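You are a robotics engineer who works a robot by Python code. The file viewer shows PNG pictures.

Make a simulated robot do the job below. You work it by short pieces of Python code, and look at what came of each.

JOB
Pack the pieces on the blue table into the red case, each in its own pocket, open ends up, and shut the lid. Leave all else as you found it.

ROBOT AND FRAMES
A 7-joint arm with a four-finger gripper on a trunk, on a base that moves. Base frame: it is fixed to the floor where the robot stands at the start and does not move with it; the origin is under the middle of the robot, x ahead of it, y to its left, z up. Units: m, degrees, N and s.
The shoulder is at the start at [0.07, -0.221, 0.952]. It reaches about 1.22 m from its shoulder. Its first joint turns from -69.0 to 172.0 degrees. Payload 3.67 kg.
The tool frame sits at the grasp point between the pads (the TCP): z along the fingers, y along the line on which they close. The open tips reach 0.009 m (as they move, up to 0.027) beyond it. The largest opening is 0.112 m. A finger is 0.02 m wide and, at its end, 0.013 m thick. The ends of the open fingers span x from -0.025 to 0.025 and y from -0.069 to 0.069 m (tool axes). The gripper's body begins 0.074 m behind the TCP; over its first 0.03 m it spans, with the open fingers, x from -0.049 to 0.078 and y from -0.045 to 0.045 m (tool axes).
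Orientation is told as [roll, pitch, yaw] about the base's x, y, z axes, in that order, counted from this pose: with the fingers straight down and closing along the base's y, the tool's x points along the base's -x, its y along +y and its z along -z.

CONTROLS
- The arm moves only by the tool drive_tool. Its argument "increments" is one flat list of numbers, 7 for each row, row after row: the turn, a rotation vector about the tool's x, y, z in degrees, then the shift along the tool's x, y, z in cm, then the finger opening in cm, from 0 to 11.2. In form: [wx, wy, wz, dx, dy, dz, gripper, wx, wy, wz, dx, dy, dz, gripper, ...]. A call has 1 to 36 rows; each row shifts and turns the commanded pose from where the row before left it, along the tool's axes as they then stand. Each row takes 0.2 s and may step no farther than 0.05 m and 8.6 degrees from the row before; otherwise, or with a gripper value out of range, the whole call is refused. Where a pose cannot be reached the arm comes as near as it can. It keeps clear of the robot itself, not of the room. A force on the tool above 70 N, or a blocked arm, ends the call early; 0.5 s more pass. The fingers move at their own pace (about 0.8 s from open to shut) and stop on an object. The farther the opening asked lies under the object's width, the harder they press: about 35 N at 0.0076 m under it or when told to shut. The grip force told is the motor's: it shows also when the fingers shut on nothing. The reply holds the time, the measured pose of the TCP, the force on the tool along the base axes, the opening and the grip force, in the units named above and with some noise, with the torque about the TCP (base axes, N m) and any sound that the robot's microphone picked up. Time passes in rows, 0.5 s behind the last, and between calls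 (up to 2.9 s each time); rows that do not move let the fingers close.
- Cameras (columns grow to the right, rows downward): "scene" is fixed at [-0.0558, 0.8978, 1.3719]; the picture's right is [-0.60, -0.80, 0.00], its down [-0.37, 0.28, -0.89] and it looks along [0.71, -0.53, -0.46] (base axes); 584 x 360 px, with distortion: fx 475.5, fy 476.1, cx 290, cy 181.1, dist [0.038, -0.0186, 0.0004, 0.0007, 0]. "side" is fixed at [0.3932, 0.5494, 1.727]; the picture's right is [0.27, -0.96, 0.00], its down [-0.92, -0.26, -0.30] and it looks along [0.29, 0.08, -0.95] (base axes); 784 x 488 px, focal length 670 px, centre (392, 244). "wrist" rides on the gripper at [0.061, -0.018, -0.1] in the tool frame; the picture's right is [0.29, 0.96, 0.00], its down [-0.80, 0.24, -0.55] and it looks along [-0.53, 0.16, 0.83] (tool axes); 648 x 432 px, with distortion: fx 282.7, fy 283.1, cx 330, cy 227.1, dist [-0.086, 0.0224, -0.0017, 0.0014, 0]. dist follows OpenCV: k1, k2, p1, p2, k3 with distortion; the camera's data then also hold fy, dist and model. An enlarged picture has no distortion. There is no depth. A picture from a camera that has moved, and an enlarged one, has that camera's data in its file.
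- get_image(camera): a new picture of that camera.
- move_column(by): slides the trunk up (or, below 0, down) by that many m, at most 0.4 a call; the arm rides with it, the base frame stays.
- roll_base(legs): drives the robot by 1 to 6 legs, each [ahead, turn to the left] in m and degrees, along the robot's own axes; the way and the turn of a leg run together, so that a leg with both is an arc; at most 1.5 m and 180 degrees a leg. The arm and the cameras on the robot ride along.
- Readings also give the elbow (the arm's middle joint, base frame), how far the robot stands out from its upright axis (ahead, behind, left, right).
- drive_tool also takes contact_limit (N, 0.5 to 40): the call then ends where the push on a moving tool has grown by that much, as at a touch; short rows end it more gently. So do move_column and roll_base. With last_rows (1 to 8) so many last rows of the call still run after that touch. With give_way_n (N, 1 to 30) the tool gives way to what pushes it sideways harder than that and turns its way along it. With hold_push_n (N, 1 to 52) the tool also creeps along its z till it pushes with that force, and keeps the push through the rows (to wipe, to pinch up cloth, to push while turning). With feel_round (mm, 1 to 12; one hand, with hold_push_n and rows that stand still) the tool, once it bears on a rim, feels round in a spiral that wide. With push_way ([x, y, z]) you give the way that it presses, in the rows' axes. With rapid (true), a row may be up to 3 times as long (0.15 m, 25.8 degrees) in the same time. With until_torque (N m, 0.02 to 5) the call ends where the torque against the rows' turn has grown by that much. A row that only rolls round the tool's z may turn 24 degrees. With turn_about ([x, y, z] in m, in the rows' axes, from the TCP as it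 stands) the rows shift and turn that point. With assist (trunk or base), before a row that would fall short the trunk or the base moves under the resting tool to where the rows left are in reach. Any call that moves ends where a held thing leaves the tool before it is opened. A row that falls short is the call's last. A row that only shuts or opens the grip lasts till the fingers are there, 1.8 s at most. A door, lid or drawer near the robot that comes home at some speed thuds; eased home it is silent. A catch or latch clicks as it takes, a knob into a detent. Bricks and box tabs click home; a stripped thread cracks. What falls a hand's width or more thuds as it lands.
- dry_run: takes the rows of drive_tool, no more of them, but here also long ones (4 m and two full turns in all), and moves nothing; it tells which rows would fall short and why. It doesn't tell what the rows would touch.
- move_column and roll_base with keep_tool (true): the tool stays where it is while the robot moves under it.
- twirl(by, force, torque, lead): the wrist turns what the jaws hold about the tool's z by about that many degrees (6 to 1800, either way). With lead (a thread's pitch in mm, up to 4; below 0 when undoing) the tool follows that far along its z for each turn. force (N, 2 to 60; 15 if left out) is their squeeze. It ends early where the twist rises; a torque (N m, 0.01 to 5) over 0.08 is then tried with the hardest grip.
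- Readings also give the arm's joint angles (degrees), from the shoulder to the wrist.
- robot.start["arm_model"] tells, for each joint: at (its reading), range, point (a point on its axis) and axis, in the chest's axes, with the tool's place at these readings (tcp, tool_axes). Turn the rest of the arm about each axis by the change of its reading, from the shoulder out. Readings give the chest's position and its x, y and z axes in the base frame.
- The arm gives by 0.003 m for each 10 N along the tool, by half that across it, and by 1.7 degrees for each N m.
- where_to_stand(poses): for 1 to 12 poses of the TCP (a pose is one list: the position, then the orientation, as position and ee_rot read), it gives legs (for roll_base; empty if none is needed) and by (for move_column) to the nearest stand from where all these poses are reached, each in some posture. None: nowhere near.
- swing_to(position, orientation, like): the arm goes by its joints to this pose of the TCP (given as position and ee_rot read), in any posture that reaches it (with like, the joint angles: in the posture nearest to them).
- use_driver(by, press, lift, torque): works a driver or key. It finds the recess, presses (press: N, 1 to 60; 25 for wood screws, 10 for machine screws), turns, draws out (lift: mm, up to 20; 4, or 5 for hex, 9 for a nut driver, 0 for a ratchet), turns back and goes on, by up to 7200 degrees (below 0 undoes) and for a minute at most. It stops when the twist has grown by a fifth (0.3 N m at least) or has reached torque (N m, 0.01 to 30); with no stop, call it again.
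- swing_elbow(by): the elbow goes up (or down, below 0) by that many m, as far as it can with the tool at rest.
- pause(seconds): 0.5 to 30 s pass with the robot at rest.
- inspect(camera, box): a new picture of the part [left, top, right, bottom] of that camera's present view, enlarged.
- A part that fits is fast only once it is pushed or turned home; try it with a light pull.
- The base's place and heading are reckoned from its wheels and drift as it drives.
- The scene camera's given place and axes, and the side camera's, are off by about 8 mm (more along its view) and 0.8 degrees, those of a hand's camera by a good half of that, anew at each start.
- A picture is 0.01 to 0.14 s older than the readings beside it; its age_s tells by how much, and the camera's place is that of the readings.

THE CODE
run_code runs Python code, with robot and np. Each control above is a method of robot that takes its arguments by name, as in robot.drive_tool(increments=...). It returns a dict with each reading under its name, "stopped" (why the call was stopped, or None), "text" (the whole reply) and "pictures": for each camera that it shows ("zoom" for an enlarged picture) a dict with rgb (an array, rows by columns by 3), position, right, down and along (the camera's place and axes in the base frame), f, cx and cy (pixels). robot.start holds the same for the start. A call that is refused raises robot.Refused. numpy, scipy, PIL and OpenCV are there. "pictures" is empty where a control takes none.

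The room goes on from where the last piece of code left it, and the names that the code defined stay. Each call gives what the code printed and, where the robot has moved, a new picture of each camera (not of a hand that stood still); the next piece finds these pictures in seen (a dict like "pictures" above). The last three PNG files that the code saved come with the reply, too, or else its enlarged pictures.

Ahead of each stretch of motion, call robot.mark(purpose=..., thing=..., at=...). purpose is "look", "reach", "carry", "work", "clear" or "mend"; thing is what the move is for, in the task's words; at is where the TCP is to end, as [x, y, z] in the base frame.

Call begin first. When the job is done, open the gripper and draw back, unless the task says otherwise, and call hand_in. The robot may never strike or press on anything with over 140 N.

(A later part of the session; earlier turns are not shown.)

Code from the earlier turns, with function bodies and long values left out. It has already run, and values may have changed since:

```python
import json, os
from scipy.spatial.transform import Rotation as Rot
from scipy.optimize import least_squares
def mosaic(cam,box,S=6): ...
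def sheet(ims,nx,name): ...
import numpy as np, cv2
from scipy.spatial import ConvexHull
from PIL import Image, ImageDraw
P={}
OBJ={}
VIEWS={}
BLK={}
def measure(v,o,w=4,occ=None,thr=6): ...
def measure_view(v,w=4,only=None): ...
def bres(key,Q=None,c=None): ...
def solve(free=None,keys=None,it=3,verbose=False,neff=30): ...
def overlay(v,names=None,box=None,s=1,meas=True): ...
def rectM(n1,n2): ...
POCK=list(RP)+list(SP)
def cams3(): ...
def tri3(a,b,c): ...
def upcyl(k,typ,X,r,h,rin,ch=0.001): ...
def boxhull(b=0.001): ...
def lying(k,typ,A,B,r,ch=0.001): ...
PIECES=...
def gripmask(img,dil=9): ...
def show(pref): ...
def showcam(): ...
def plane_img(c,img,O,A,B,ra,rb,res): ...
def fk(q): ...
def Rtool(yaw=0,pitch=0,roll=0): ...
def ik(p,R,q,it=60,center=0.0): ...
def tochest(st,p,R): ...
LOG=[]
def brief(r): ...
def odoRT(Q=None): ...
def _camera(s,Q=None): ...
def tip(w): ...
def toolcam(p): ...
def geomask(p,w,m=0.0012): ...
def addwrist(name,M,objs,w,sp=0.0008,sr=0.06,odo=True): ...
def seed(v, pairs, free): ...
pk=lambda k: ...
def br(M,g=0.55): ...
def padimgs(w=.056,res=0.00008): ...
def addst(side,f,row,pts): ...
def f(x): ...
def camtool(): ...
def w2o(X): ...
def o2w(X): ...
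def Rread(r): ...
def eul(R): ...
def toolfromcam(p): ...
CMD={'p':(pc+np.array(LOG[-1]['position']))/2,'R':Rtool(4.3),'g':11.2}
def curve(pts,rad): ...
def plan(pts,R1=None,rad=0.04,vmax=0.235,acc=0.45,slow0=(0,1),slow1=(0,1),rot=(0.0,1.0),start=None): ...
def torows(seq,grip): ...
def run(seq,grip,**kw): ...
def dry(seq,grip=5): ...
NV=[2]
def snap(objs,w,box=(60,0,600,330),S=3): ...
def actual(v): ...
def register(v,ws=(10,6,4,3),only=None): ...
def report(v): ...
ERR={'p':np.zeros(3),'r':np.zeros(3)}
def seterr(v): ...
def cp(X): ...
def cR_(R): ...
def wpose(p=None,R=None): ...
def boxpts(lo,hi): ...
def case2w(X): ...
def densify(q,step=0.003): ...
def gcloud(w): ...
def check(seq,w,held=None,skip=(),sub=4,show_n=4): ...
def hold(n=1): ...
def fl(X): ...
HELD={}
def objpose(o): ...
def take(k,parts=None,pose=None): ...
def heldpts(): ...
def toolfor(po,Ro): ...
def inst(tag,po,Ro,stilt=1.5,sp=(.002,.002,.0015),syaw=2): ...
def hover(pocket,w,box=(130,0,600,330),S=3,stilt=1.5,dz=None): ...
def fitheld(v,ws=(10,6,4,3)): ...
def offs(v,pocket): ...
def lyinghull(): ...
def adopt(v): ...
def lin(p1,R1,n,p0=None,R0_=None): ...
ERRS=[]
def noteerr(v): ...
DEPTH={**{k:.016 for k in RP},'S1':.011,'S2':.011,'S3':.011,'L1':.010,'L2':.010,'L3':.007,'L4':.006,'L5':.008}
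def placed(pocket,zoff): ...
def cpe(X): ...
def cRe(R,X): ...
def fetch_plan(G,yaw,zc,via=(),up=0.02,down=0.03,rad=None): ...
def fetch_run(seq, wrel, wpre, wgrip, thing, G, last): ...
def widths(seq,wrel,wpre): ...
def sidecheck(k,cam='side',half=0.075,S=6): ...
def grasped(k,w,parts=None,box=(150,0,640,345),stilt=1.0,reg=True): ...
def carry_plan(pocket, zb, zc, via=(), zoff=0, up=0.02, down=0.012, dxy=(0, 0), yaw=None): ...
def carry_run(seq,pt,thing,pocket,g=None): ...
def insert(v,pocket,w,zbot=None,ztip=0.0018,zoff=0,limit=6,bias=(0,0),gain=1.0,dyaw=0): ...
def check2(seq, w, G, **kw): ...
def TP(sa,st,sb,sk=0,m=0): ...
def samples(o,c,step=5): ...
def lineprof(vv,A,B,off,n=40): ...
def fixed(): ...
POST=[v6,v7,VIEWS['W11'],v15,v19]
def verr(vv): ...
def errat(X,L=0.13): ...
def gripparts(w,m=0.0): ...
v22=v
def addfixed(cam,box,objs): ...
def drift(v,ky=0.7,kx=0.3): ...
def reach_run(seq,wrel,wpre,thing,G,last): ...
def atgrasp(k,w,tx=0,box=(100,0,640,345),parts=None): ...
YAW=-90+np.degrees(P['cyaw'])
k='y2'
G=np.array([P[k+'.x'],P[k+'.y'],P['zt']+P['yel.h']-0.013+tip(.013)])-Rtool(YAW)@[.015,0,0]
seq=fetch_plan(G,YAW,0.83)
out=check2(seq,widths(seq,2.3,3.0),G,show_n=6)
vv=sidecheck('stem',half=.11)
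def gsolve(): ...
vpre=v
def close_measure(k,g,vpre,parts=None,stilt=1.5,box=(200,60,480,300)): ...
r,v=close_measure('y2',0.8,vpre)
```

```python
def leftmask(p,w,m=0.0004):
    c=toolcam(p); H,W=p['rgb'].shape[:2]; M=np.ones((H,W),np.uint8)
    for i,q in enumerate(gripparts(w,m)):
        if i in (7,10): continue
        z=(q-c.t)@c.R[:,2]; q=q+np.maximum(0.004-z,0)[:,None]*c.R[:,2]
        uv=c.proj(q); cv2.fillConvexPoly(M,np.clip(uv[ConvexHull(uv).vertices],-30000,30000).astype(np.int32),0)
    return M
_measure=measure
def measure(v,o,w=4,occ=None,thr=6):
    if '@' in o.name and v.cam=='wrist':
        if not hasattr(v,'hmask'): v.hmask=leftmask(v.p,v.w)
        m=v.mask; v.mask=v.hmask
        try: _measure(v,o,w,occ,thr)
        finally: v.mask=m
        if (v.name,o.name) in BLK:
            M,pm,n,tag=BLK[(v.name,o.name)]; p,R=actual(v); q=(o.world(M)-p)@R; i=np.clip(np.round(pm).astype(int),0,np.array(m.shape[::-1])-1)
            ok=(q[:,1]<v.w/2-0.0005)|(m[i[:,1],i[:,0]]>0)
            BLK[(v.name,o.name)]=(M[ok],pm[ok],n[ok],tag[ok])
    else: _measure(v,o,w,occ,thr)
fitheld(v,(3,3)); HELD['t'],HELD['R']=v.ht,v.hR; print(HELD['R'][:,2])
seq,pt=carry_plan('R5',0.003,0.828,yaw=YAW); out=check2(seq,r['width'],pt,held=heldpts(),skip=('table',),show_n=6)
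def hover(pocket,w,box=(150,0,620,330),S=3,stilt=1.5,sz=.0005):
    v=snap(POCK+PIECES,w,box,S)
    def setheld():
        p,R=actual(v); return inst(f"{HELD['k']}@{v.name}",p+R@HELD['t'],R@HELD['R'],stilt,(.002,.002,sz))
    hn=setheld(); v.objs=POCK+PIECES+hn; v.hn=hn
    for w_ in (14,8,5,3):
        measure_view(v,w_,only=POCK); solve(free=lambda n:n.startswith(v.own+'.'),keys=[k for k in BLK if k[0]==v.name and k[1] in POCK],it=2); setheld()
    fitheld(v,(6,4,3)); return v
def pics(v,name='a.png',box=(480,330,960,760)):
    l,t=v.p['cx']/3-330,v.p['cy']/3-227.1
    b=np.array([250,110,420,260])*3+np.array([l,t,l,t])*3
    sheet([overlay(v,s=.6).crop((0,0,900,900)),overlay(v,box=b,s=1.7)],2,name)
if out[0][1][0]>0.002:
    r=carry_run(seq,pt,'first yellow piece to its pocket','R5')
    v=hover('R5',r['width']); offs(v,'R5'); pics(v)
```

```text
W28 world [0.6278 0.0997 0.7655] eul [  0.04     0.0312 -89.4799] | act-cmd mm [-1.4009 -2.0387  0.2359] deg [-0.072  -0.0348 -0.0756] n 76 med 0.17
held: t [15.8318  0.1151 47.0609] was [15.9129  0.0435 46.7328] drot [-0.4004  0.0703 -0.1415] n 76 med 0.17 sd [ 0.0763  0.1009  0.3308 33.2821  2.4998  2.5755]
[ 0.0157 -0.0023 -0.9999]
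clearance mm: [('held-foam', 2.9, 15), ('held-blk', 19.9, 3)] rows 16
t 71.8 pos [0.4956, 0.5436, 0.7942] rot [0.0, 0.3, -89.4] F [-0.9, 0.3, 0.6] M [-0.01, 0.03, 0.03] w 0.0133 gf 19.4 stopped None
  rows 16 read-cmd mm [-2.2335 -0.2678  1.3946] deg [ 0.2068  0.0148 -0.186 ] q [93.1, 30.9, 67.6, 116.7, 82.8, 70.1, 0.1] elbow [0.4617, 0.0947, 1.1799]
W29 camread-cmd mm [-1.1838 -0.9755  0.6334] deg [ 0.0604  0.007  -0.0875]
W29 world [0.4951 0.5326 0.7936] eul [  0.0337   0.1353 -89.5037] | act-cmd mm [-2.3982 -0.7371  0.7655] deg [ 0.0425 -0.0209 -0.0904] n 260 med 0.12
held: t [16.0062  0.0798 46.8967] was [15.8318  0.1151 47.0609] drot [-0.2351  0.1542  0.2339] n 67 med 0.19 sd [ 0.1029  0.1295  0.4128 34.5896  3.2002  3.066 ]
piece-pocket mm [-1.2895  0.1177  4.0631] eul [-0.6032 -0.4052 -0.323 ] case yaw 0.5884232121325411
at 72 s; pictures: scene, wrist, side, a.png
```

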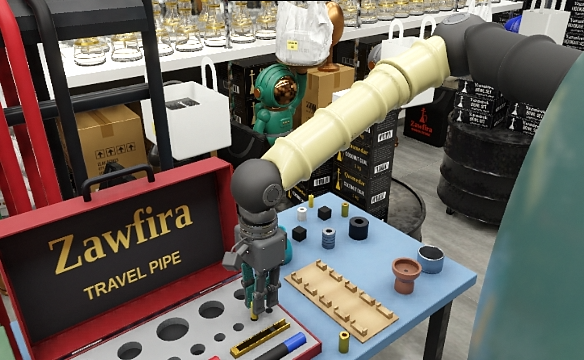

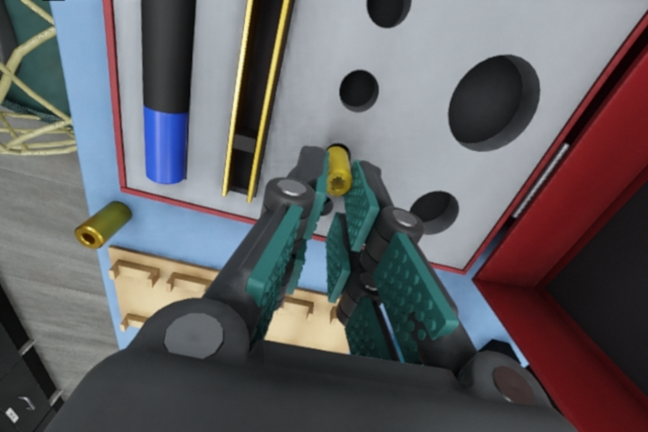

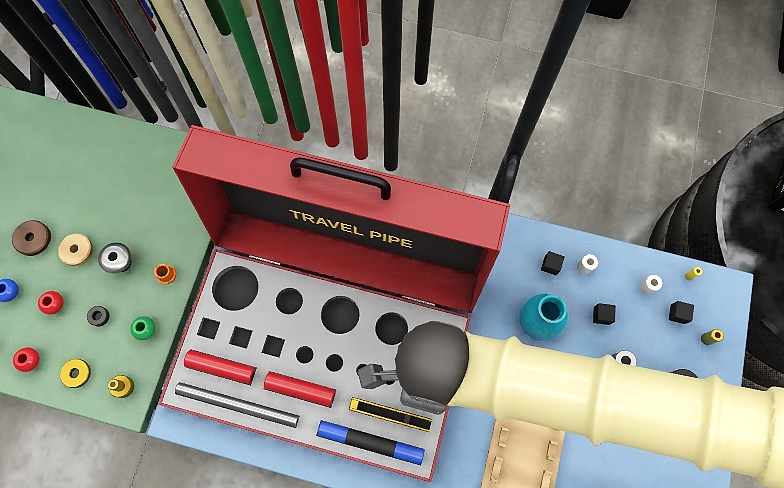

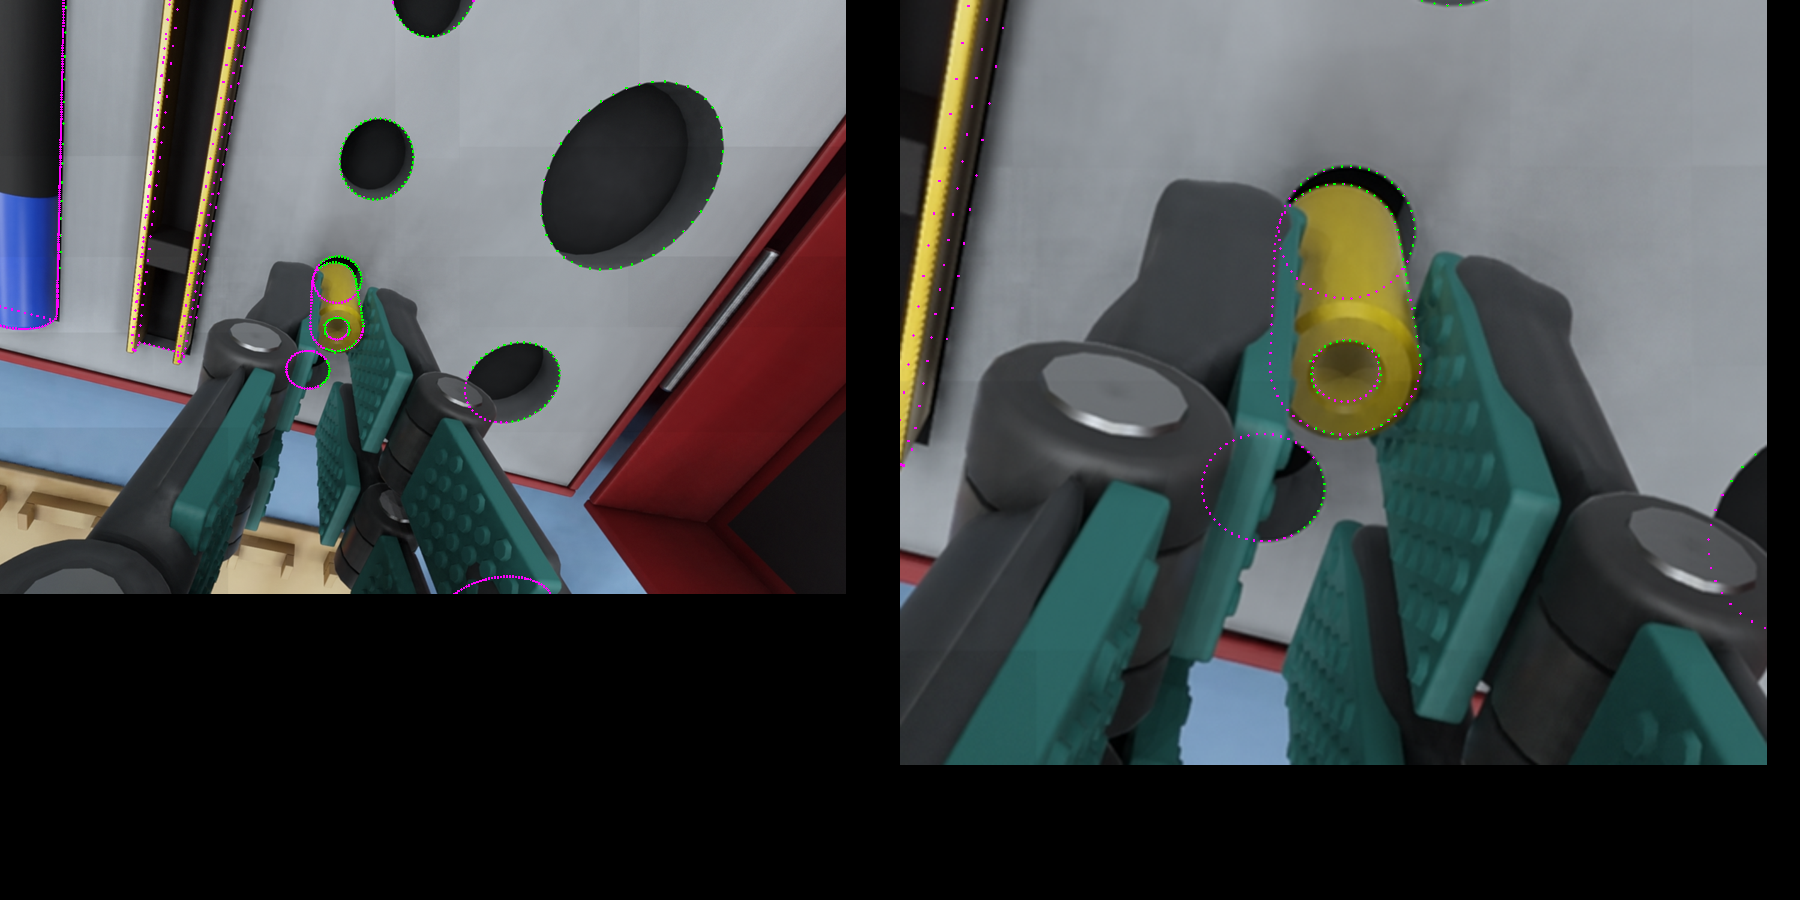

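```python
r=insert(v,'R5',r['width'],zbot=-0.0158,ztip=0.0025,bias=drift(v),limit=5)
v=hover('R5',r['width']); offs(v,'R5'); pics(v)
```

```text
hover err [-2.3982 -0.7371  0.7655] post mean [-1.0168 -0.679   0.2052] drift [0.2644 0.0406]
gap 4.06 shift [ 1.0257 -0.1547] dz -19.86 bottom ends at -15.8
t 73.4 pos [0.4977, 0.5459, 0.774] rot [0.0, 0.3, -89.4] F [-0.8, -0.6, 0.4] M [-0.01, -0.02, -0.05] w 0.0133 gf 19.7 stopped None
  rows 6 read-cmd mm [-1.1591  2.187   1.0578] deg [ 0.2068  0.0148 -0.186 ] q [91.9, 30.3, 66.6, 115.7, 81.4, 69.0, 0.1] elbow [0.4688, 0.0975, 1.1738]
W30 camread-cmd mm [-1.7755 -0.4221  1.2875] deg [-0.0518  0.0917 -0.1044]
W30 world [0.4968 0.5332 0.7739] eul [  0.0342   0.0716 -89.5321] | act-cmd mm [-1.704   0.0308  0.9149] deg [-0.0212 -0.0221 -0.1188] n 199 med 0.18
held: t [16.1488 -0.1316 46.7628] was [16.0062  0.0798 46.8967] drot [ 0.3703  0.2126 -0.1168] n 47 med 0.32 sd [ 0.3134  0.4935  0.4583 34.3255 12.3064  8.4194]
piece-pocket mm [  0.2287   0.8135 -15.5346] eul [-0.4592 -0.0336 -0.2344] case yaw 0.5884232121325411
at 73 s; pictures: scene, wrist, side, a.png
```

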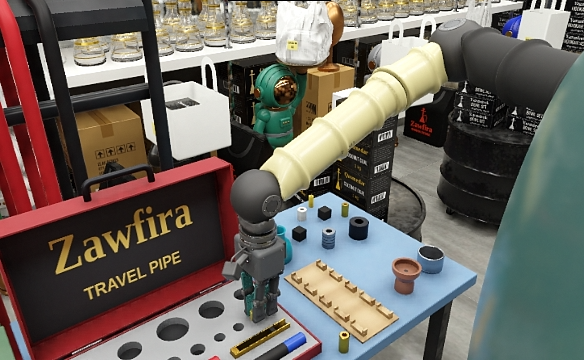

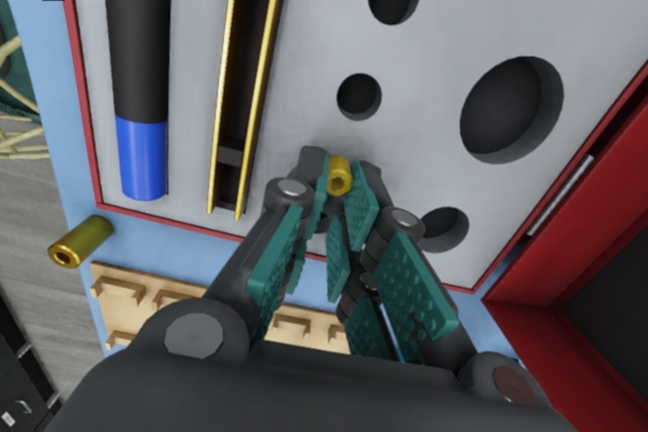

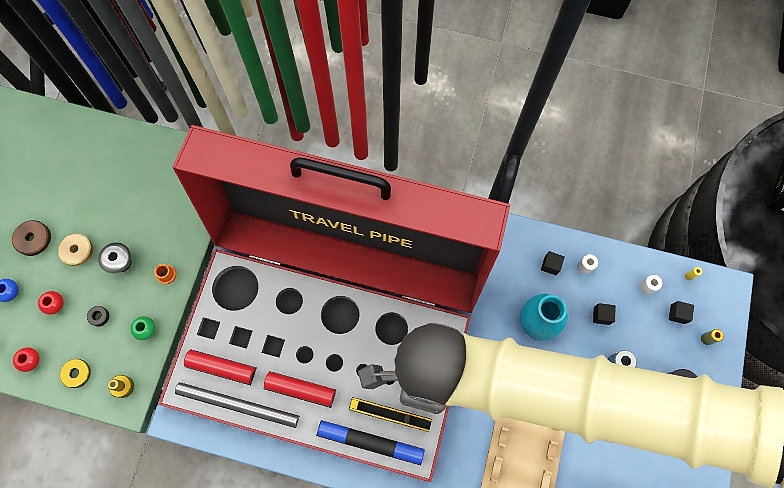

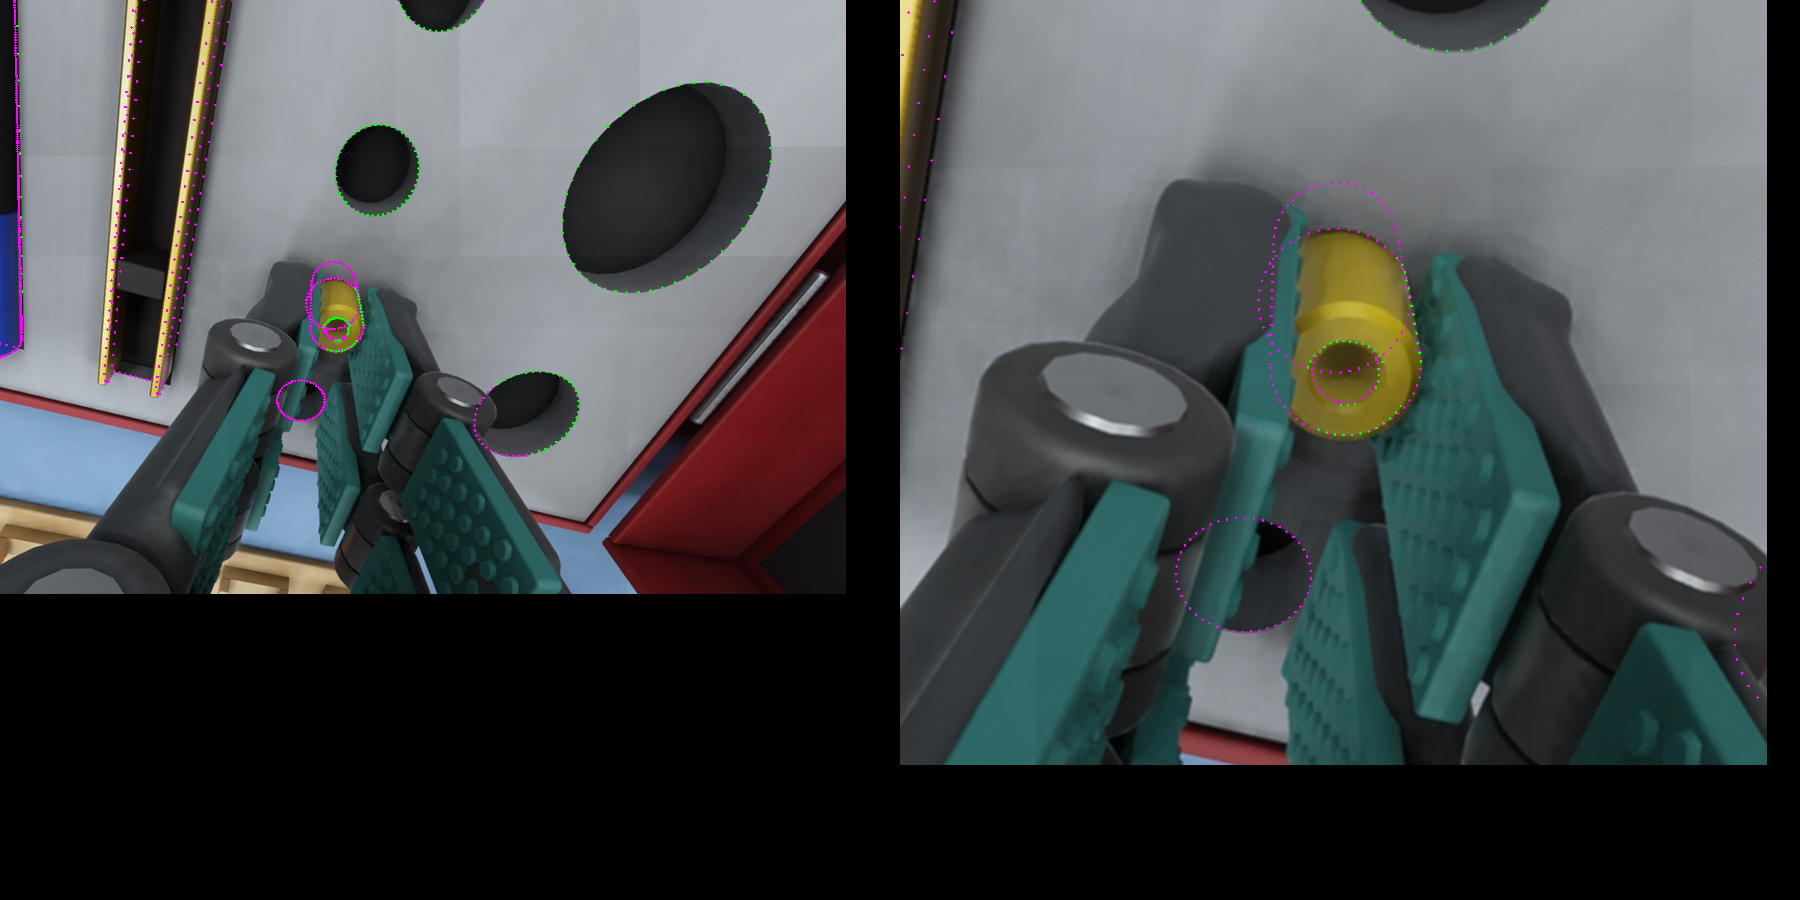

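```python
def pics(v,name='a.png',b0=(250,110,420,260),s=1.3):
    S=v.p['f']/282.7; l,t=v.p['cx']/S-330,v.p['cy']/S-227.1
    b=(np.array(b0)+[l,t,l,t])*S; overlay(v,box=b,s=s*3/S).save(name)
def done_insert(v,pocket,zoff=0):
    seterr(v); noteerr(v); POST.append(v); placed(pocket,zoff)
def go_grasp(k,G,yaw,zc,wrel,wpre,g,thing,last,tx=0,via=(),parts=None,tol=(.0025,.0012),minclear=.0015,stilt=1.5,box=(200,60,480,300)):
    seq=fetch_plan(G,yaw,zc,via); out=check2(seq,widths(seq,wrel,wpre),G,show_n=5)
    if out[0][1][0]<minclear: print('NOT MOVED'); return None,None
    r=reach_run(seq,wrel,wpre,thing,G,last)
    if r['stopped']: return r,None
    vpre,t=atgrasp((parts or [k])[0],r['width'],tx); globals()['vpre']=vpre
    gsolve(); seterr(vpre)
    if abs(t[0]-tx)>tol[0] or abs(t[1])>tol[1]: print('NOT CLOSED'); pics(vpre); return r,None
    r,v=close_measure(k,g,vpre,parts,stilt,box); pics(v); return r,v
done_insert(v,'R5')
k='y1'; G=np.array([P[k+'.x'],P[k+'.y'],P['zt']+P['yel.h']-0.013+tip(.013)])-Rtool(YAW)@[.015,0,0]
r,v=go_grasp(k,G,YAW,0.84,2.2,3.0,0.8,'second yellow piece','first yellow piece',tx=.015,via=[(0.56,0.38)])
```

```text
clearance mm: [('hand-y2+', 4.1, 1), ('hand-foam', 6.6, 0), ('hand-y1', 8.5, 15), ('hand-wallR', 13.1, 0), ('hand-tongs+', 16.7, 0)] rows 17
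t 74.0 pos [0.4979, 0.5456, 0.7737] rot [0.0, 0.3, -89.4] F [0.2, 0.3, 0.3] M [-0.01, -0.01, 0.01] w 0.0218 gf 0.0 stopped None
  rows 1 read-cmd mm [-0.9591  1.887   0.7578] deg [ 0.2068  0.0148 -0.186 ] q [91.9, 30.4, 66.6, 115.7, 81.4, 68.9, 0.1] elbow [0.4688, 0.0975, 1.1738]
t 77.8 pos [0.7747, 0.1793, 0.7664] rot [-0.1, 0.4, -89.4] F [-0.4, 0.2, 0.4] M [-0.01, 0.02, 0.01] w 0.0299 gf 0.1 stopped None
  rows 17 read-cmd mm [-0.514   0.2062  1.3221] deg [ 0.3091  0.1158 -0.1914] q [90.9, 48.1, 66.8, 79.0, 95.4, 67.9, -56.8] elbow [0.3827, -0.0413, 1.1632]
W31 camread-cmd mm [-1.5195 -0.7411 -0.9442] deg [ 0.0487  0.0714 -0.1334]
W31 world [0.772  0.1665 0.765 ] eul [ -0.036    0.1419 -89.5064] | act-cmd mm [-1.5872 -1.0953 -0.0626] deg [ 0.0518  0.0488 -0.0989] n 514 med 0.27
piece in tool mm [14.2508  0.1264 46.5226] wanted x 15.0 yaw rel 0.4935660216533222 [('w2', 83), ('y1', 112), ('b1', 151), ('c3', 168)]
t 78.5 pos [0.7746, 0.1789, 0.7666] rot [0.0, 0.4, -89.3] F [-0.2, -0.5, 1.0] M [0.03, 0.03, 0.0] w 0.0132 gf 19.5 stopped None
  rows 1 read-cmd mm [-0.614  -0.1938  1.5221] deg [ 0.3103  0.0161 -0.0919] q [90.9, 48.2, 66.8, 79.0, 95.5, 67.9, -56.9] elbow [0.3827, -0.0413, 1.1632]
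W32 camread-cmd mm [-1.5541 -0.6888  0.5373] deg [ 0.2455  0.1059 -0.1093]
in hand mm [14.2895  0.1436 46.5052]
W32 world [0.772  0.1665 0.765 ] eul [ -0.0517   0.1445 -89.5207] | act-cmd mm [-1.4952 -1.087  -0.1262] deg [ 0.0541  0.0645 -0.1154] n 71 med 0.33
held: t [14.173  -0.1486 46.0956] was [14.2895  0.1436 46.5052] drot [ 0.6013 -0.4134 -0.1705] n 71 med 0.33 sd [ 0.087   0.1169  0.3679 33.8018  2.9463  2.7355]
axis in tool [ 0.0097  0.0096 -0.9999]
at 79 s; pictures: scene, wrist, side, a.png
```

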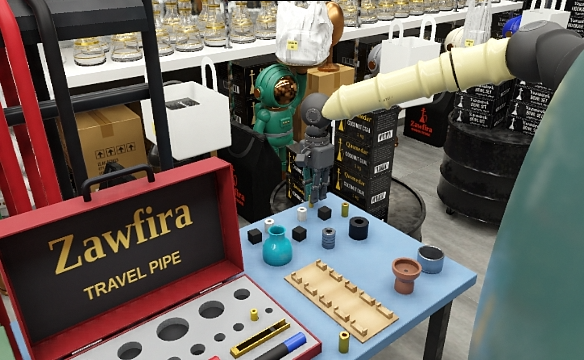

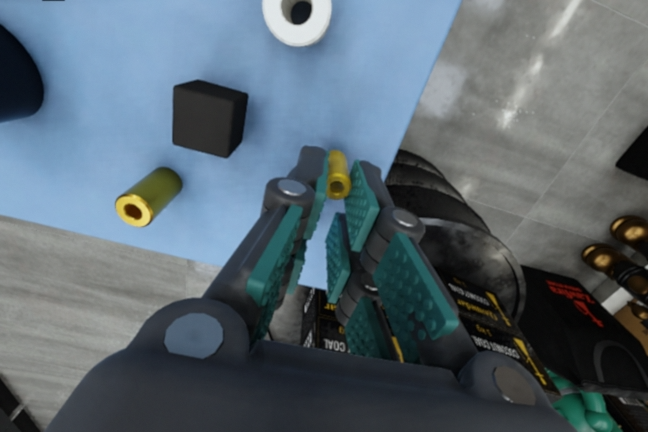

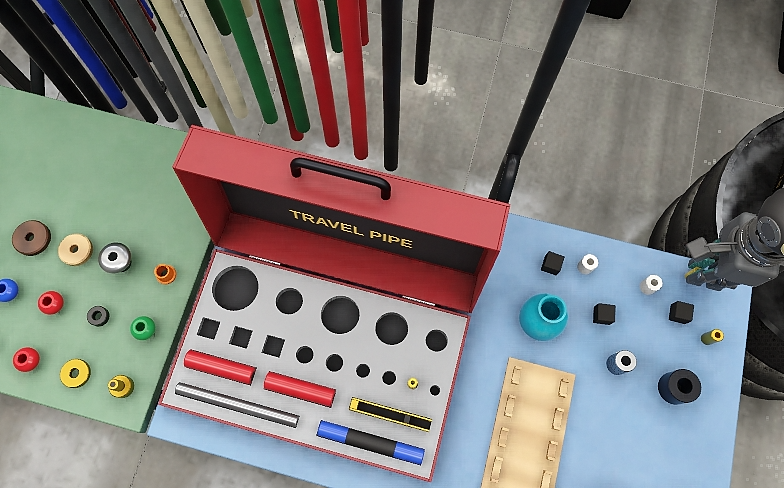

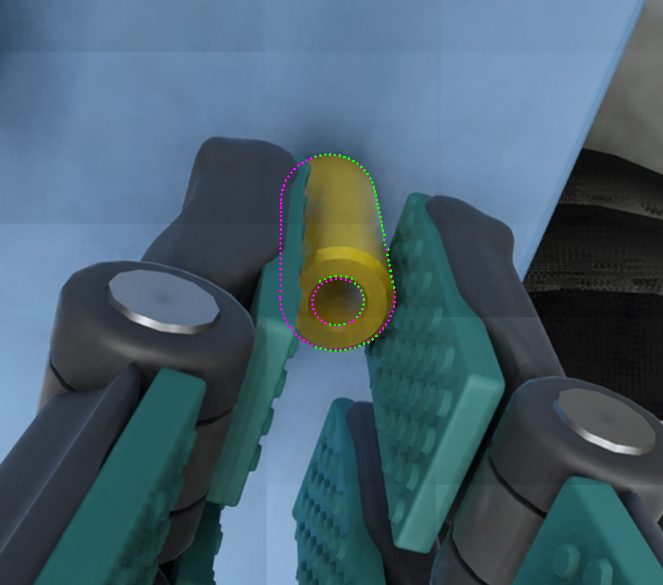

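```python
def go_place(pocket,thing,zc,w,via=(),yaw=None,ztip=0.0028,stilt=1.5,zb=0.003,auto=True,maxtilt=2.0,dyawf=None):
    seq,pt=carry_plan(pocket,zb,zc,via,yaw=yaw); out=check2(seq,w,pt,held=heldpts(),skip=('table',),show_n=5)
    if out[0][1][0]<0.0018: print('NOT MOVED'); return None,None
    r=carry_run(seq,pt,thing,pocket)
    if r['stopped']: return r,None
    v=hover(pocket,r['width'],stilt=stilt); offs(v,pocket); globals()['vh']=v
    po,Ro=objpose(OBJ[v.hn[0]]); d=po-pk(pocket); tilt=np.degrees(np.arccos(Ro[2,2]))
    rr=np.concatenate([bres(k) for k in BLK if k[0]==v.name and k[1] in v.hn])
    if not auto or np.hypot(*d[:2])>0.0035 or tilt>maxtilt or np.median(np.abs(rr))>0.7 or np.linalg.norm(v.ht-HELD['t'])>0.0012: print('NOT INSERTED'); pics(v); return r,v
    return do_insert(v,pocket,r['width'],ztip,dyawf)
def do_insert(v,pocket,w,ztip=0.0028,dyawf=None,limit=5):
    dyaw=dyawf(v) if dyawf else 0
    r=insert(v,pocket,w,zbot=-DEPTH[pocket]+0.0002,ztip=ztip,bias=drift(v,ky=.55,kx=.4),limit=limit,dyaw=dyaw)
    v2=hover(pocket,r['width'],stilt=.7,sz=.001); offs(v2,pocket)
    pics(v,'a.png',s=1.2); pics(v2,'b.png',s=1.2); sheet([Image.open('a.png'),Image.open('b.png')],2,'a.png'); os.remove('b.png')
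    return r,v2
r,v=go_place('R6','second yellow piece to its pocket',0.83,r['width'],via=[(0.55,0.33)],yaw=YAW,ztip=0.0045)
```

```text
clearance mm: [('held-foam', 3.0, 15), ('held-wallR', 13.8, 14), ('hand-y2+', 16.4, 15), ('held-y2+', 19.6, 15)] rows 16
t 82.2 pos [0.4969, 0.5133, 0.7912] rot [-0.2, 0.3, -89.3] F [0.5, 0.1, 0.8] M [-0.01, -0.01, -0.02] w 0.0132 gf 19.0 stopped None
  rows 16 read-cmd mm [-1.9683  0.7763 -0.3748] deg [ 0.2321  0.2219 -0.0935] q [92.4, 34.4, 67.2, 117.8, 81.5, 69.8, -1.9] elbow [0.4512, 0.0648, 1.1829]
W33 camread-cmd mm [-2.1063  0.5851  0.7172] deg [ 0.2263  0.0183 -0.1716]
W33 world [0.4969 0.5023 0.7922] eul [ -0.052    0.2511 -89.5025] | act-cmd mm [-1.3941  0.3455  0.587 ] deg [ 0.1851  0.0732 -0.0994] n 183 med 0.13
held: t [14.1981 -0.1845 46.3731] was [14.173  -0.1486 46.0956] drot [-0.1215 -0.2886  0.0696] n 57 med 0.16 sd [ 0.1118  0.1403  0.4126 34.1102  3.1893  3.2598]
piece-pocket mm [-0.0578  1.1308  3.231 ] eul [-0.5987  0.476   0.117 ] case yaw 0.5948944086684852
hover err [-1.3941  0.3455  0.587 ] post mean [-1.1686 -0.4898  0.3977] drift [-0.0598 -0.4594]
gap 3.23 shift [ 0.1199 -0.671 ] dz -19.03 bottom ends at -15.8
t 84.0 pos [0.4979, 0.5124, 0.7742] rot [-0.2, 0.3, -89.3] F [-0.5, 0.4, 0.8] M [0.04, 0.0, 0.0] w 0.0132 gf 19.2 stopped None
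  rows 6 read-cmd mm [-1.0882  0.5472  1.6562] deg [ 0.2321  0.2219 -0.0935] q [91.3, 34.0, 66.2, 117.0, 80.1, 68.7, -1.9] elbow [0.451, 0.0625, 1.1702]
W34 camread-cmd mm [-1.4321 -0.1033  0.5642] deg [ 0.1711  0.1472 -0.0583]
W34 world [0.4974 0.5013 0.7733] eul [ -0.0748   0.26   -89.4974] | act-cmd mm [-1.064  -0.0754  0.7298] deg [ 0.1937  0.0961 -0.0943] n 165 med 0.19
held: t [14.2511 -0.2689 46.2728] was [14.1981 -0.1845 46.3731] drot [ 0.0879  0.2057 -0.0939] n 47 med 0.37 sd [ 0.3083  0.4824  0.7234 34.6284  9.0093  6.7777]
piece-pocket mm [  0.284    0.0962 -15.5542] eul [-0.3847  0.5875  0.2182] case yaw 0.5948944086684852
at 84 s; pictures: scene, wrist, side, a.png
```

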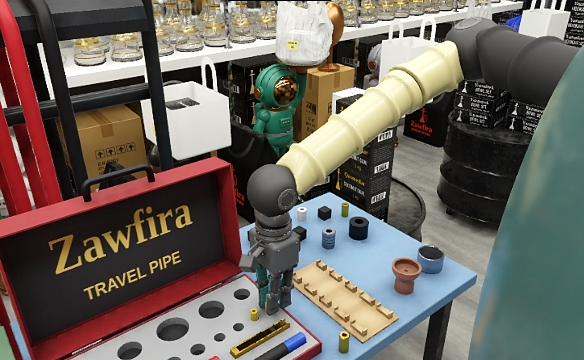

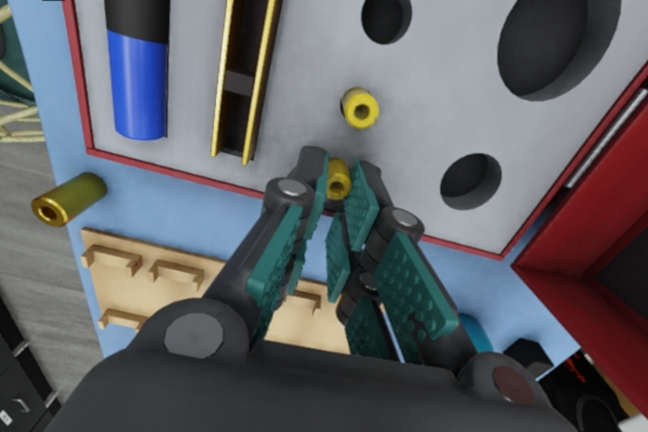

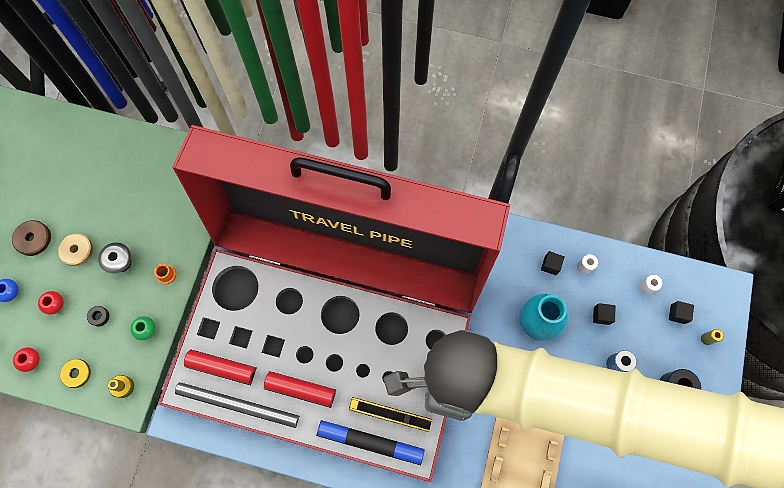

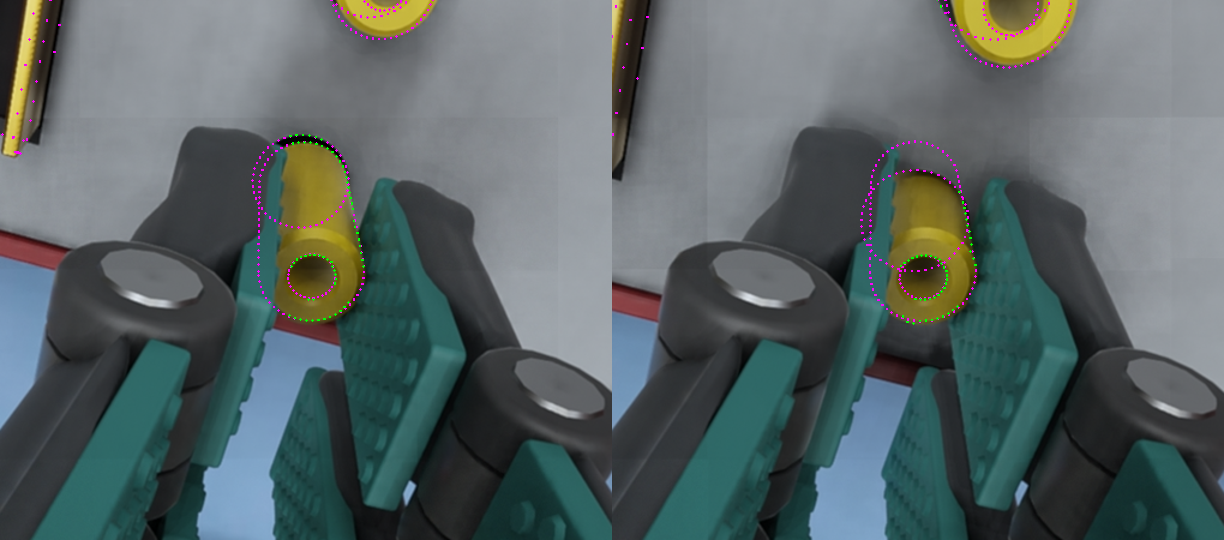

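```python
done_insert(v,'R6')
k='b2'; G=np.array([P[k+'.x'],P[k+'.y'],P['zt']+P['brass.h']-0.014+tip(.015)])
r,v=go_grasp(k,G,YAW,0.815,2.2,3.2,1.0,'first brass piece','second yellow piece',tol=(.002,.0016))
```

```text
clearance mm: [('hand-wallR', 3.9, 0), ('hand-y1+', 3.9, 0), ('hand-foam', 5.9, 0), ('hand-b2', 7.6, 9), ('hand-wallN', 9.0, 8)] rows 10
t 84.6 pos [0.4971, 0.5129, 0.7735] rot [-0.1, 0.4, -89.3] F [0.0, -0.9, 0.4] M [0.0, 0.0, 0.02] w 0.022 gf 0.1 stopped None
  rows 1 read-cmd mm [-1.8882  1.0472  0.9562] deg [ 0.3334  0.1232 -0.0937] q [91.3, 34.0, 66.2, 117.1, 80.1, 68.7, -1.8] elbow [0.451, 0.0625, 1.1702]
t 87.1 pos [0.3587, 0.4644, 0.7687] rot [-0.1, 0.0, -89.2] F [0.1, -0.1, 0.8] M [-0.01, 0.01, 0.03] w 0.0317 gf 0.2 stopped None
  rows 10 read-cmd mm [-0.6308 -0.6762  2.1303] deg [-0.0487  0.1306  0.0234] q [89.4, 39.7, 62.2, 134.9, 69.0, 70.7, 12.4] elbow [0.426, 0.021, 1.1591]
W35 camread-cmd mm [-1.1727  0.0967  1.1242] deg [ 0.0292  0.1072 -0.0315]
W35 world [0.3572 0.4548 0.7676] eul [  0.073    0.0665 -89.4467] | act-cmd mm [-1.369  -0.2655  1.0802] deg [ 0.0202 -0.0415 -0.0263] n 566 med 0.56
piece in tool mm [-0.2814 -0.1584 49.1669] wanted x 0 yaw rel 0.553309020755691 [('L5', 5), ('b2', 108), ('tongs+', 34), ('blue+', 412), ('y1+', 7)]
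t 88.1 pos [0.3589, 0.4645, 0.7685] rot [-0.1, 0.1, -89.2] F [0.0, 1.5, 0.5] M [0.0, 0.0, -0.01] w 0.015 gf 19.3 stopped None
  rows 1 read-cmd mm [-0.4308 -0.5762  1.9303] deg [0.0513 0.1319 0.0235] q [89.4, 39.8, 62.1, 134.9, 69.0, 70.5, 12.3] elbow [0.426, 0.021, 1.1591]
W36 camread-cmd mm [-1.0231  0.1494  0.9225] deg [ 0.1161  0.1375 -0.029 ]
in hand mm [ 0.0791 -0.1643 48.405 ]
W36 world [0.3575 0.4545 0.7669] eul [ -0.0725   0.059  -89.4327] | act-cmd mm [-1.2737 -0.5868  0.3462] deg [ 0.0108  0.1039 -0.0158] n 57 med 0.24
held: t [-0.2509  0.3027 48.1508] was [ 0.0791 -0.1643 48.405 ] drot [-0.2584 -0.0857 -0.1606] n 57 med 0.24 sd [ 0.0968  0.127   0.2968 32.1038  2.8749  2.9601]
axis in tool [ 0.0025 -0.0058 -1.    ]
at 88 s; pictures: scene, wrist, side, a.png
```

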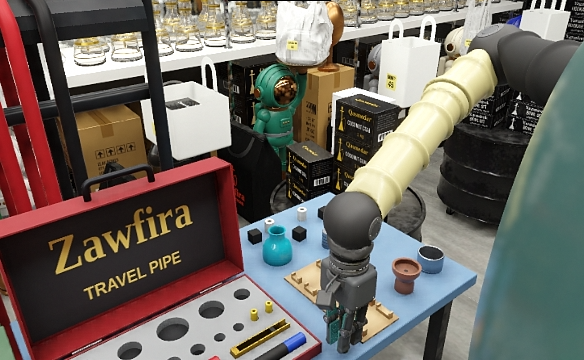

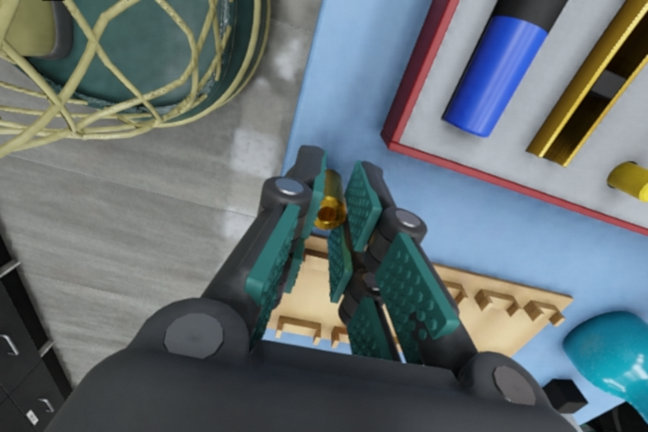

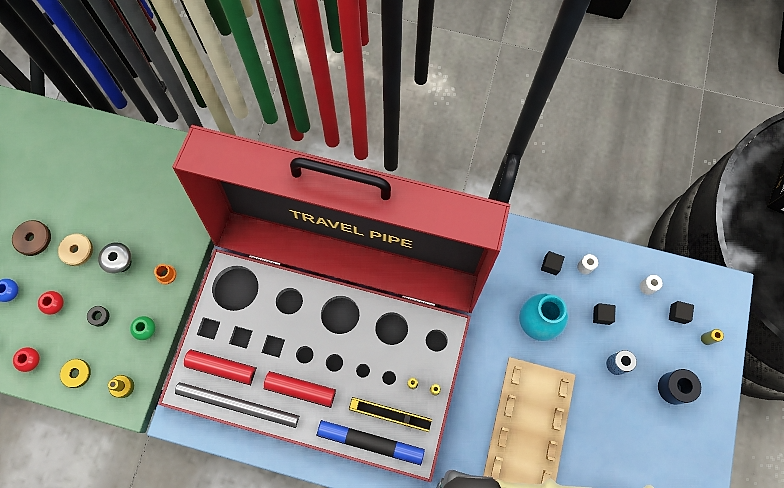

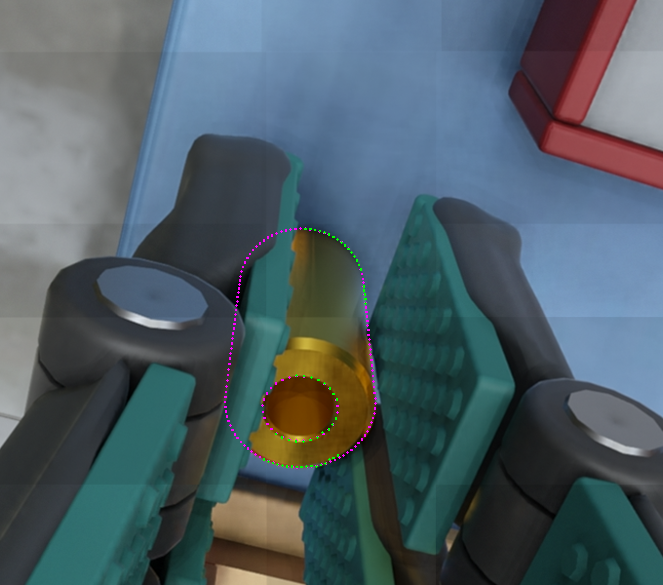

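```python
def seated(r,v,pocket,tol=0.003):
    if r is None or v is None or r.get('zb') is None or r['stopped']: return False
    po,Ro=objpose(OBJ[v.hn[0]]); ok=po[2]-P['zf']<r['zb']+0.0015 and np.linalg.norm(v.ht-HELD['t'])<0.002 and np.linalg.norm(r['contact_force'])<5
    print('SEATED' if ok else 'NOT SEATED'); 
    if ok: os.replace('a.png','b.png')
    return ok
r,v=go_place('R4','first brass piece to its pocket',0.83,r['width'],yaw=YAW)
if seated(r,v,'R4'):
    done_insert(v,'R4')
    k='b1'; G=np.array([P[k+'.x'],P[k+'.y'],P['zt']+P['brass.h']-0.014+tip(.015)])
    r,v=go_grasp(k,G,YAW,0.835,2.7,3.2,1.0,'second brass piece','first brass piece',tol=(.002,.0016),via=[(0.55,0.38)])
```

```text
clearance mm: [('held-foam', 3.0, 9), ('hand-wallN', 9.2, 1), ('hand-wallR', 9.2, 1), ('hand-y2+', 10.1, 9), ('hand-foam', 11.2, 1)] rows 10
t 90.4 pos [0.4951, 0.5955, 0.7935] rot [-0.2, 0.0, -89.2] F [-0.1, -0.6, -0.6] M [0.0, 0.05, 0.03] w 0.015 gf 18.6 stopped None
  rows 10 read-cmd mm [-2.0316  0.769  -0.0238] deg [-0.0395  0.2244  0.0041] q [91.5, 25.3, 69.3, 113.0, 83.3, 70.9, 2.1] elbow [0.4841, 0.1424, 1.1768]
W37 camread-cmd mm [-0.7975 -0.1958 -1.9116] deg [ 0.0094  0.1432 -0.004 ]
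W37 world [0.4959 0.5838 0.7924] eul [ -0.1481   0.0583 -89.4183] | act-cmd mm [-1.1208 -0.3957 -1.0898] deg [ 0.0195  0.1734 -0.0206] n 236 med 0.15
held: t [-0.2909  0.2957 48.5841] was [-0.2509  0.3027 48.1508] drot [0.07   0.2628 0.1173] n 49 med 0.19 sd [ 0.1216  0.1713  0.382  33.5667  3.7003  3.494 ]
piece-pocket mm [ 0.0174 -0.052   1.1998] eul [ 0.1773 -0.1115  0.0565] case yaw 0.5935023988213152
hover err [-1.1208 -0.3957 -1.0898] post mean [-1.1453 -0.4147  0.4507] drift [-0.1598 -0.0104]
gap 1.2 shift [0.1422 0.0629] dz -17.0 bottom ends at -15.8
t 92.1 pos [0.4949, 0.5966, 0.7781] rot [-0.1, 0.1, -89.2] F [0.6, -0.8, -0.3] M [0.0, -0.04, -0.04] w 0.015 gf 19.0 stopped None
  rows 6 read-cmd mm [-2.3738  1.8061  1.576 ] deg [0.0618 0.1258 0.0042] q [90.6, 24.8, 68.5, 112.4, 82.2, 70.0, 2.3] elbow [0.4865, 0.1469, 1.1674]
W38 camread-cmd mm [-1.7921  0.5116 -0.364 ] deg [ 0.0561  0.1523 -0.0384]
W38 world [0.4956 0.5849 0.7772] eul [ -0.1036   0.1304 -89.4187] | act-cmd mm [-1.5305  0.6124  0.6808] deg [ 0.0922  0.1298 -0.021 ] n 211 med 0.17
held: t [-0.1321  0.268  48.4676] was [-0.2909  0.2957 48.5841] drot [-0.6564  0.0841  0.315 ] n 34 med 0.81 sd [ 0.3119  0.6082  0.7175 33.8921  8.4539  7.0333]
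piece-pocket mm [ -0.2385   1.2397 -13.9125] eul [ 0.3411 -0.81   -0.2615] case yaw 0.5935023988213152
NOT SEATED
at 92 s; pictures: scene, wrist, side, a.png
```

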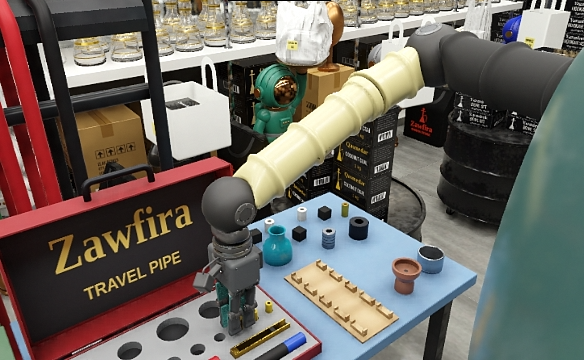

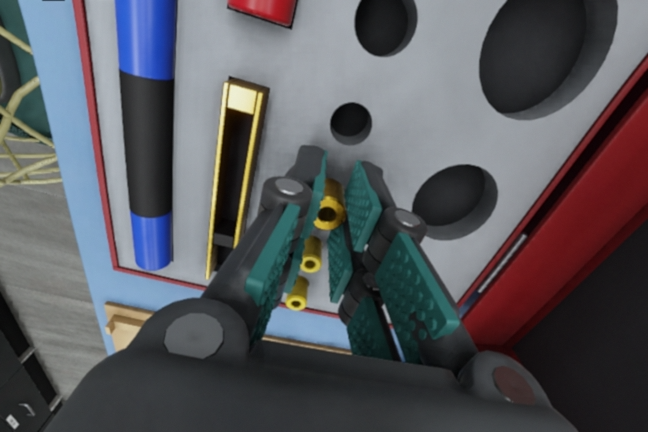

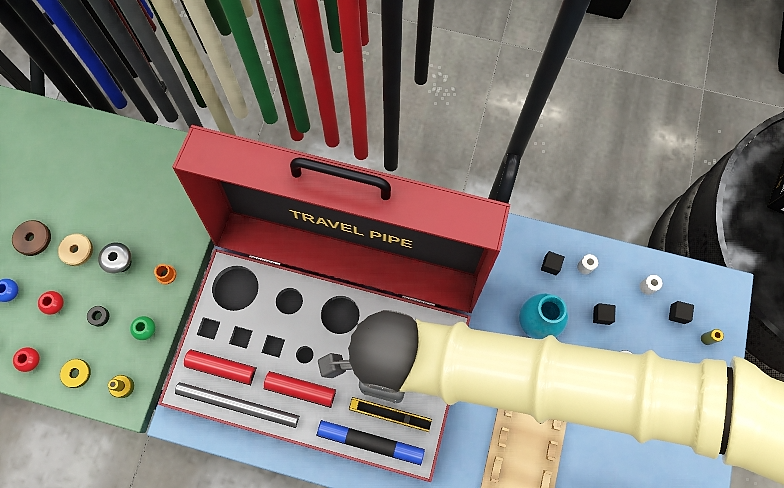

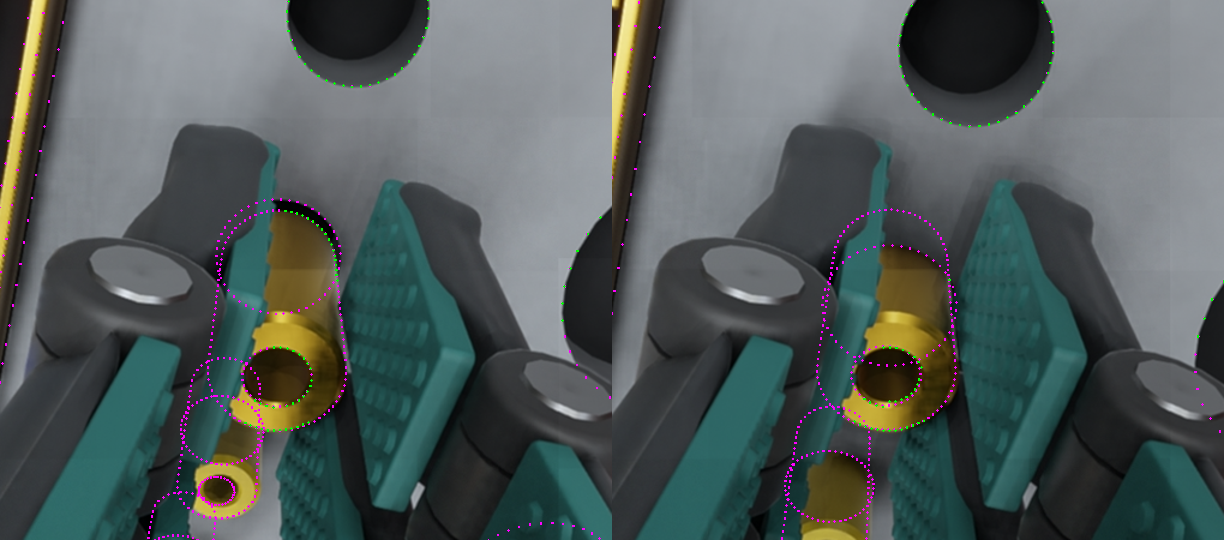

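```python
def seated(r,v,pocket):
    if r is None or v is None or r.get('zb') is None or r['stopped']: return False
    po,Ro=objpose(OBJ[v.hn[0]]); ok=po[2]-P['zf']<min(r['zb']+0.003,-0.006) and np.linalg.norm(v.ht-HELD['t'])<0.002 and np.linalg.norm(r['contact_force'])<5
    print('SEATED' if ok else 'NOT SEATED'); 
    if ok: os.replace('a.png','b.png')
    return ok
def do_insert(v,pocket,w,ztip=0.0028,dyawf=None,limit=5):
    dyaw=dyawf(v) if dyawf else 0
    dzz=float(np.clip(0.7*(0.0005-verr(v)[0][2]),-.001,.0012))
    r=insert(v,pocket,w,zbot=-DEPTH[pocket]+0.0005-dzz,ztip=ztip-dzz,bias=drift(v,ky=.55,kx=.4),limit=limit,dyaw=dyaw)
    v2=hover(pocket,r['width'],stilt=.7,sz=.001); offs(v2,pocket)
    pics(v,'a.png',s=1.0); pics(v2,'b.png',s=1.0); sheet([Image.open('a.png'),Image.open('b.png')],2,'a.png'); os.remove('b.png')
    return r,v2
def brief(r):
    LOG.append({k:v for k,v in r.items() if k!='pictures'})
    print('t',r['time'],'pos',r['position'],'F',r['contact_force'],'w',r['width'],'gf',r['gripper_force'],'stopped',r['stopped'])
def run(seq,grip,**kw):
    rows=torows(seq,grip)
    r=robot.drive_tool(increments=[float(a) for a in rows.ravel()],**kw)
    CMD['p'],CMD['R'],CMD['g']=seq[-1][0].copy(),seq[-1][1].copy(),rows[-1,6]
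    brief(r); LOG[-1]['cmd']=(CMD['p'].copy(),CMD['R'].copy())
    e=(np.array(r['position'])-CMD['p'])*1000
    if r['stopped'] or np.abs(e).max()>4 or 'sound' in r['text'] or 'heard' in r['text']: print('  read-cmd',e,r['text'])
    return r
def snap(objs,w,box=(60,0,600,330),S=3):
    NV[0]+=1; nm=f'W{NV[0]}'
    v=addwrist(nm,mosaic('wrist',list(box),S=S),objs,w); v.cmd=(CMD['p'].copy(),CMD['R'].copy()); v.read=LOG[-1]; return v
def report(v):
    e,p=verr(v); ks=[k for k in BLK if k[0]==v.name]; r=np.concatenate([bres(k) for k in ks])
    print(v.name,p,'err mm',(e[:3]*1000).round(1),'deg',np.degrees(e[3:]).round(2),'n',len(r),'med',round(float(np.median(np.abs(r))),2))
done_insert(v,'R4')
k='b1'; G=np.array([P[k+'.x'],P[k+'.y'],P['zt']+P['brass.h']-0.014+tip(.015)])
r,v=go_grasp(k,G,YAW,0.835,2.7,3.2,1.0,'second brass piece','first brass piece',tol=(.002,.0016),via=[(0.55,0.38)])
```

```text
clearance mm: [('hand-b2+', 4.4, 0), ('hand-b1', 7.6, 15), ('hand-c3', 8.8, 16), ('hand-foam', 9.8, 0), ('hand-y2+', 10.6, 1)] rows 17
t 92.7 pos [0.4951, 0.5964, 0.778] F [0.5, -0.2, -1.2] w 0.0268 gf 0.1 stopped None
t 96.6 pos [0.6866, 0.1543, 0.7655] F [0.4, -0.1, 0.0] w 0.0318 gf 0.0 stopped None
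W39 [0.6836 0.1426 0.7652] err mm [-0.4 -0.2 -1.4] deg [-0.03  0.2  -0.  ] n 531 med 0.25
piece in tool mm [-1.2577 -0.9341 46.693 ] wanted x 0 yaw rel 0.597169935272845 [('w2', 115), ('b1', 113), ('blk', 146), ('c3', 157)]
t 97.6 pos [0.684, 0.1552, 0.767] F [0.6, -0.9, 0.1] w 0.0149 gf 18.2 stopped None
in hand mm [-1.2432 -0.9499 46.6527]
W40 [0.6835 0.1426 0.7652] err mm [-0.5 -0.1 -1.4] deg [-0.01  0.2  -0.  ] n 55 med 0.56
held: t [-0.4558  0.451  47.3005] was [-1.2432 -0.9499 46.6527] drot [-0.5959 -0.3195 -0.0365] n 55 med 0.56 sd [ 0.1119  0.1331  0.3108 32.4321  3.1031  3.6253]
axis in tool [ 0.0062 -0.0132 -0.9999]
at 98 s; pictures: scene, wrist, side, a.png
```

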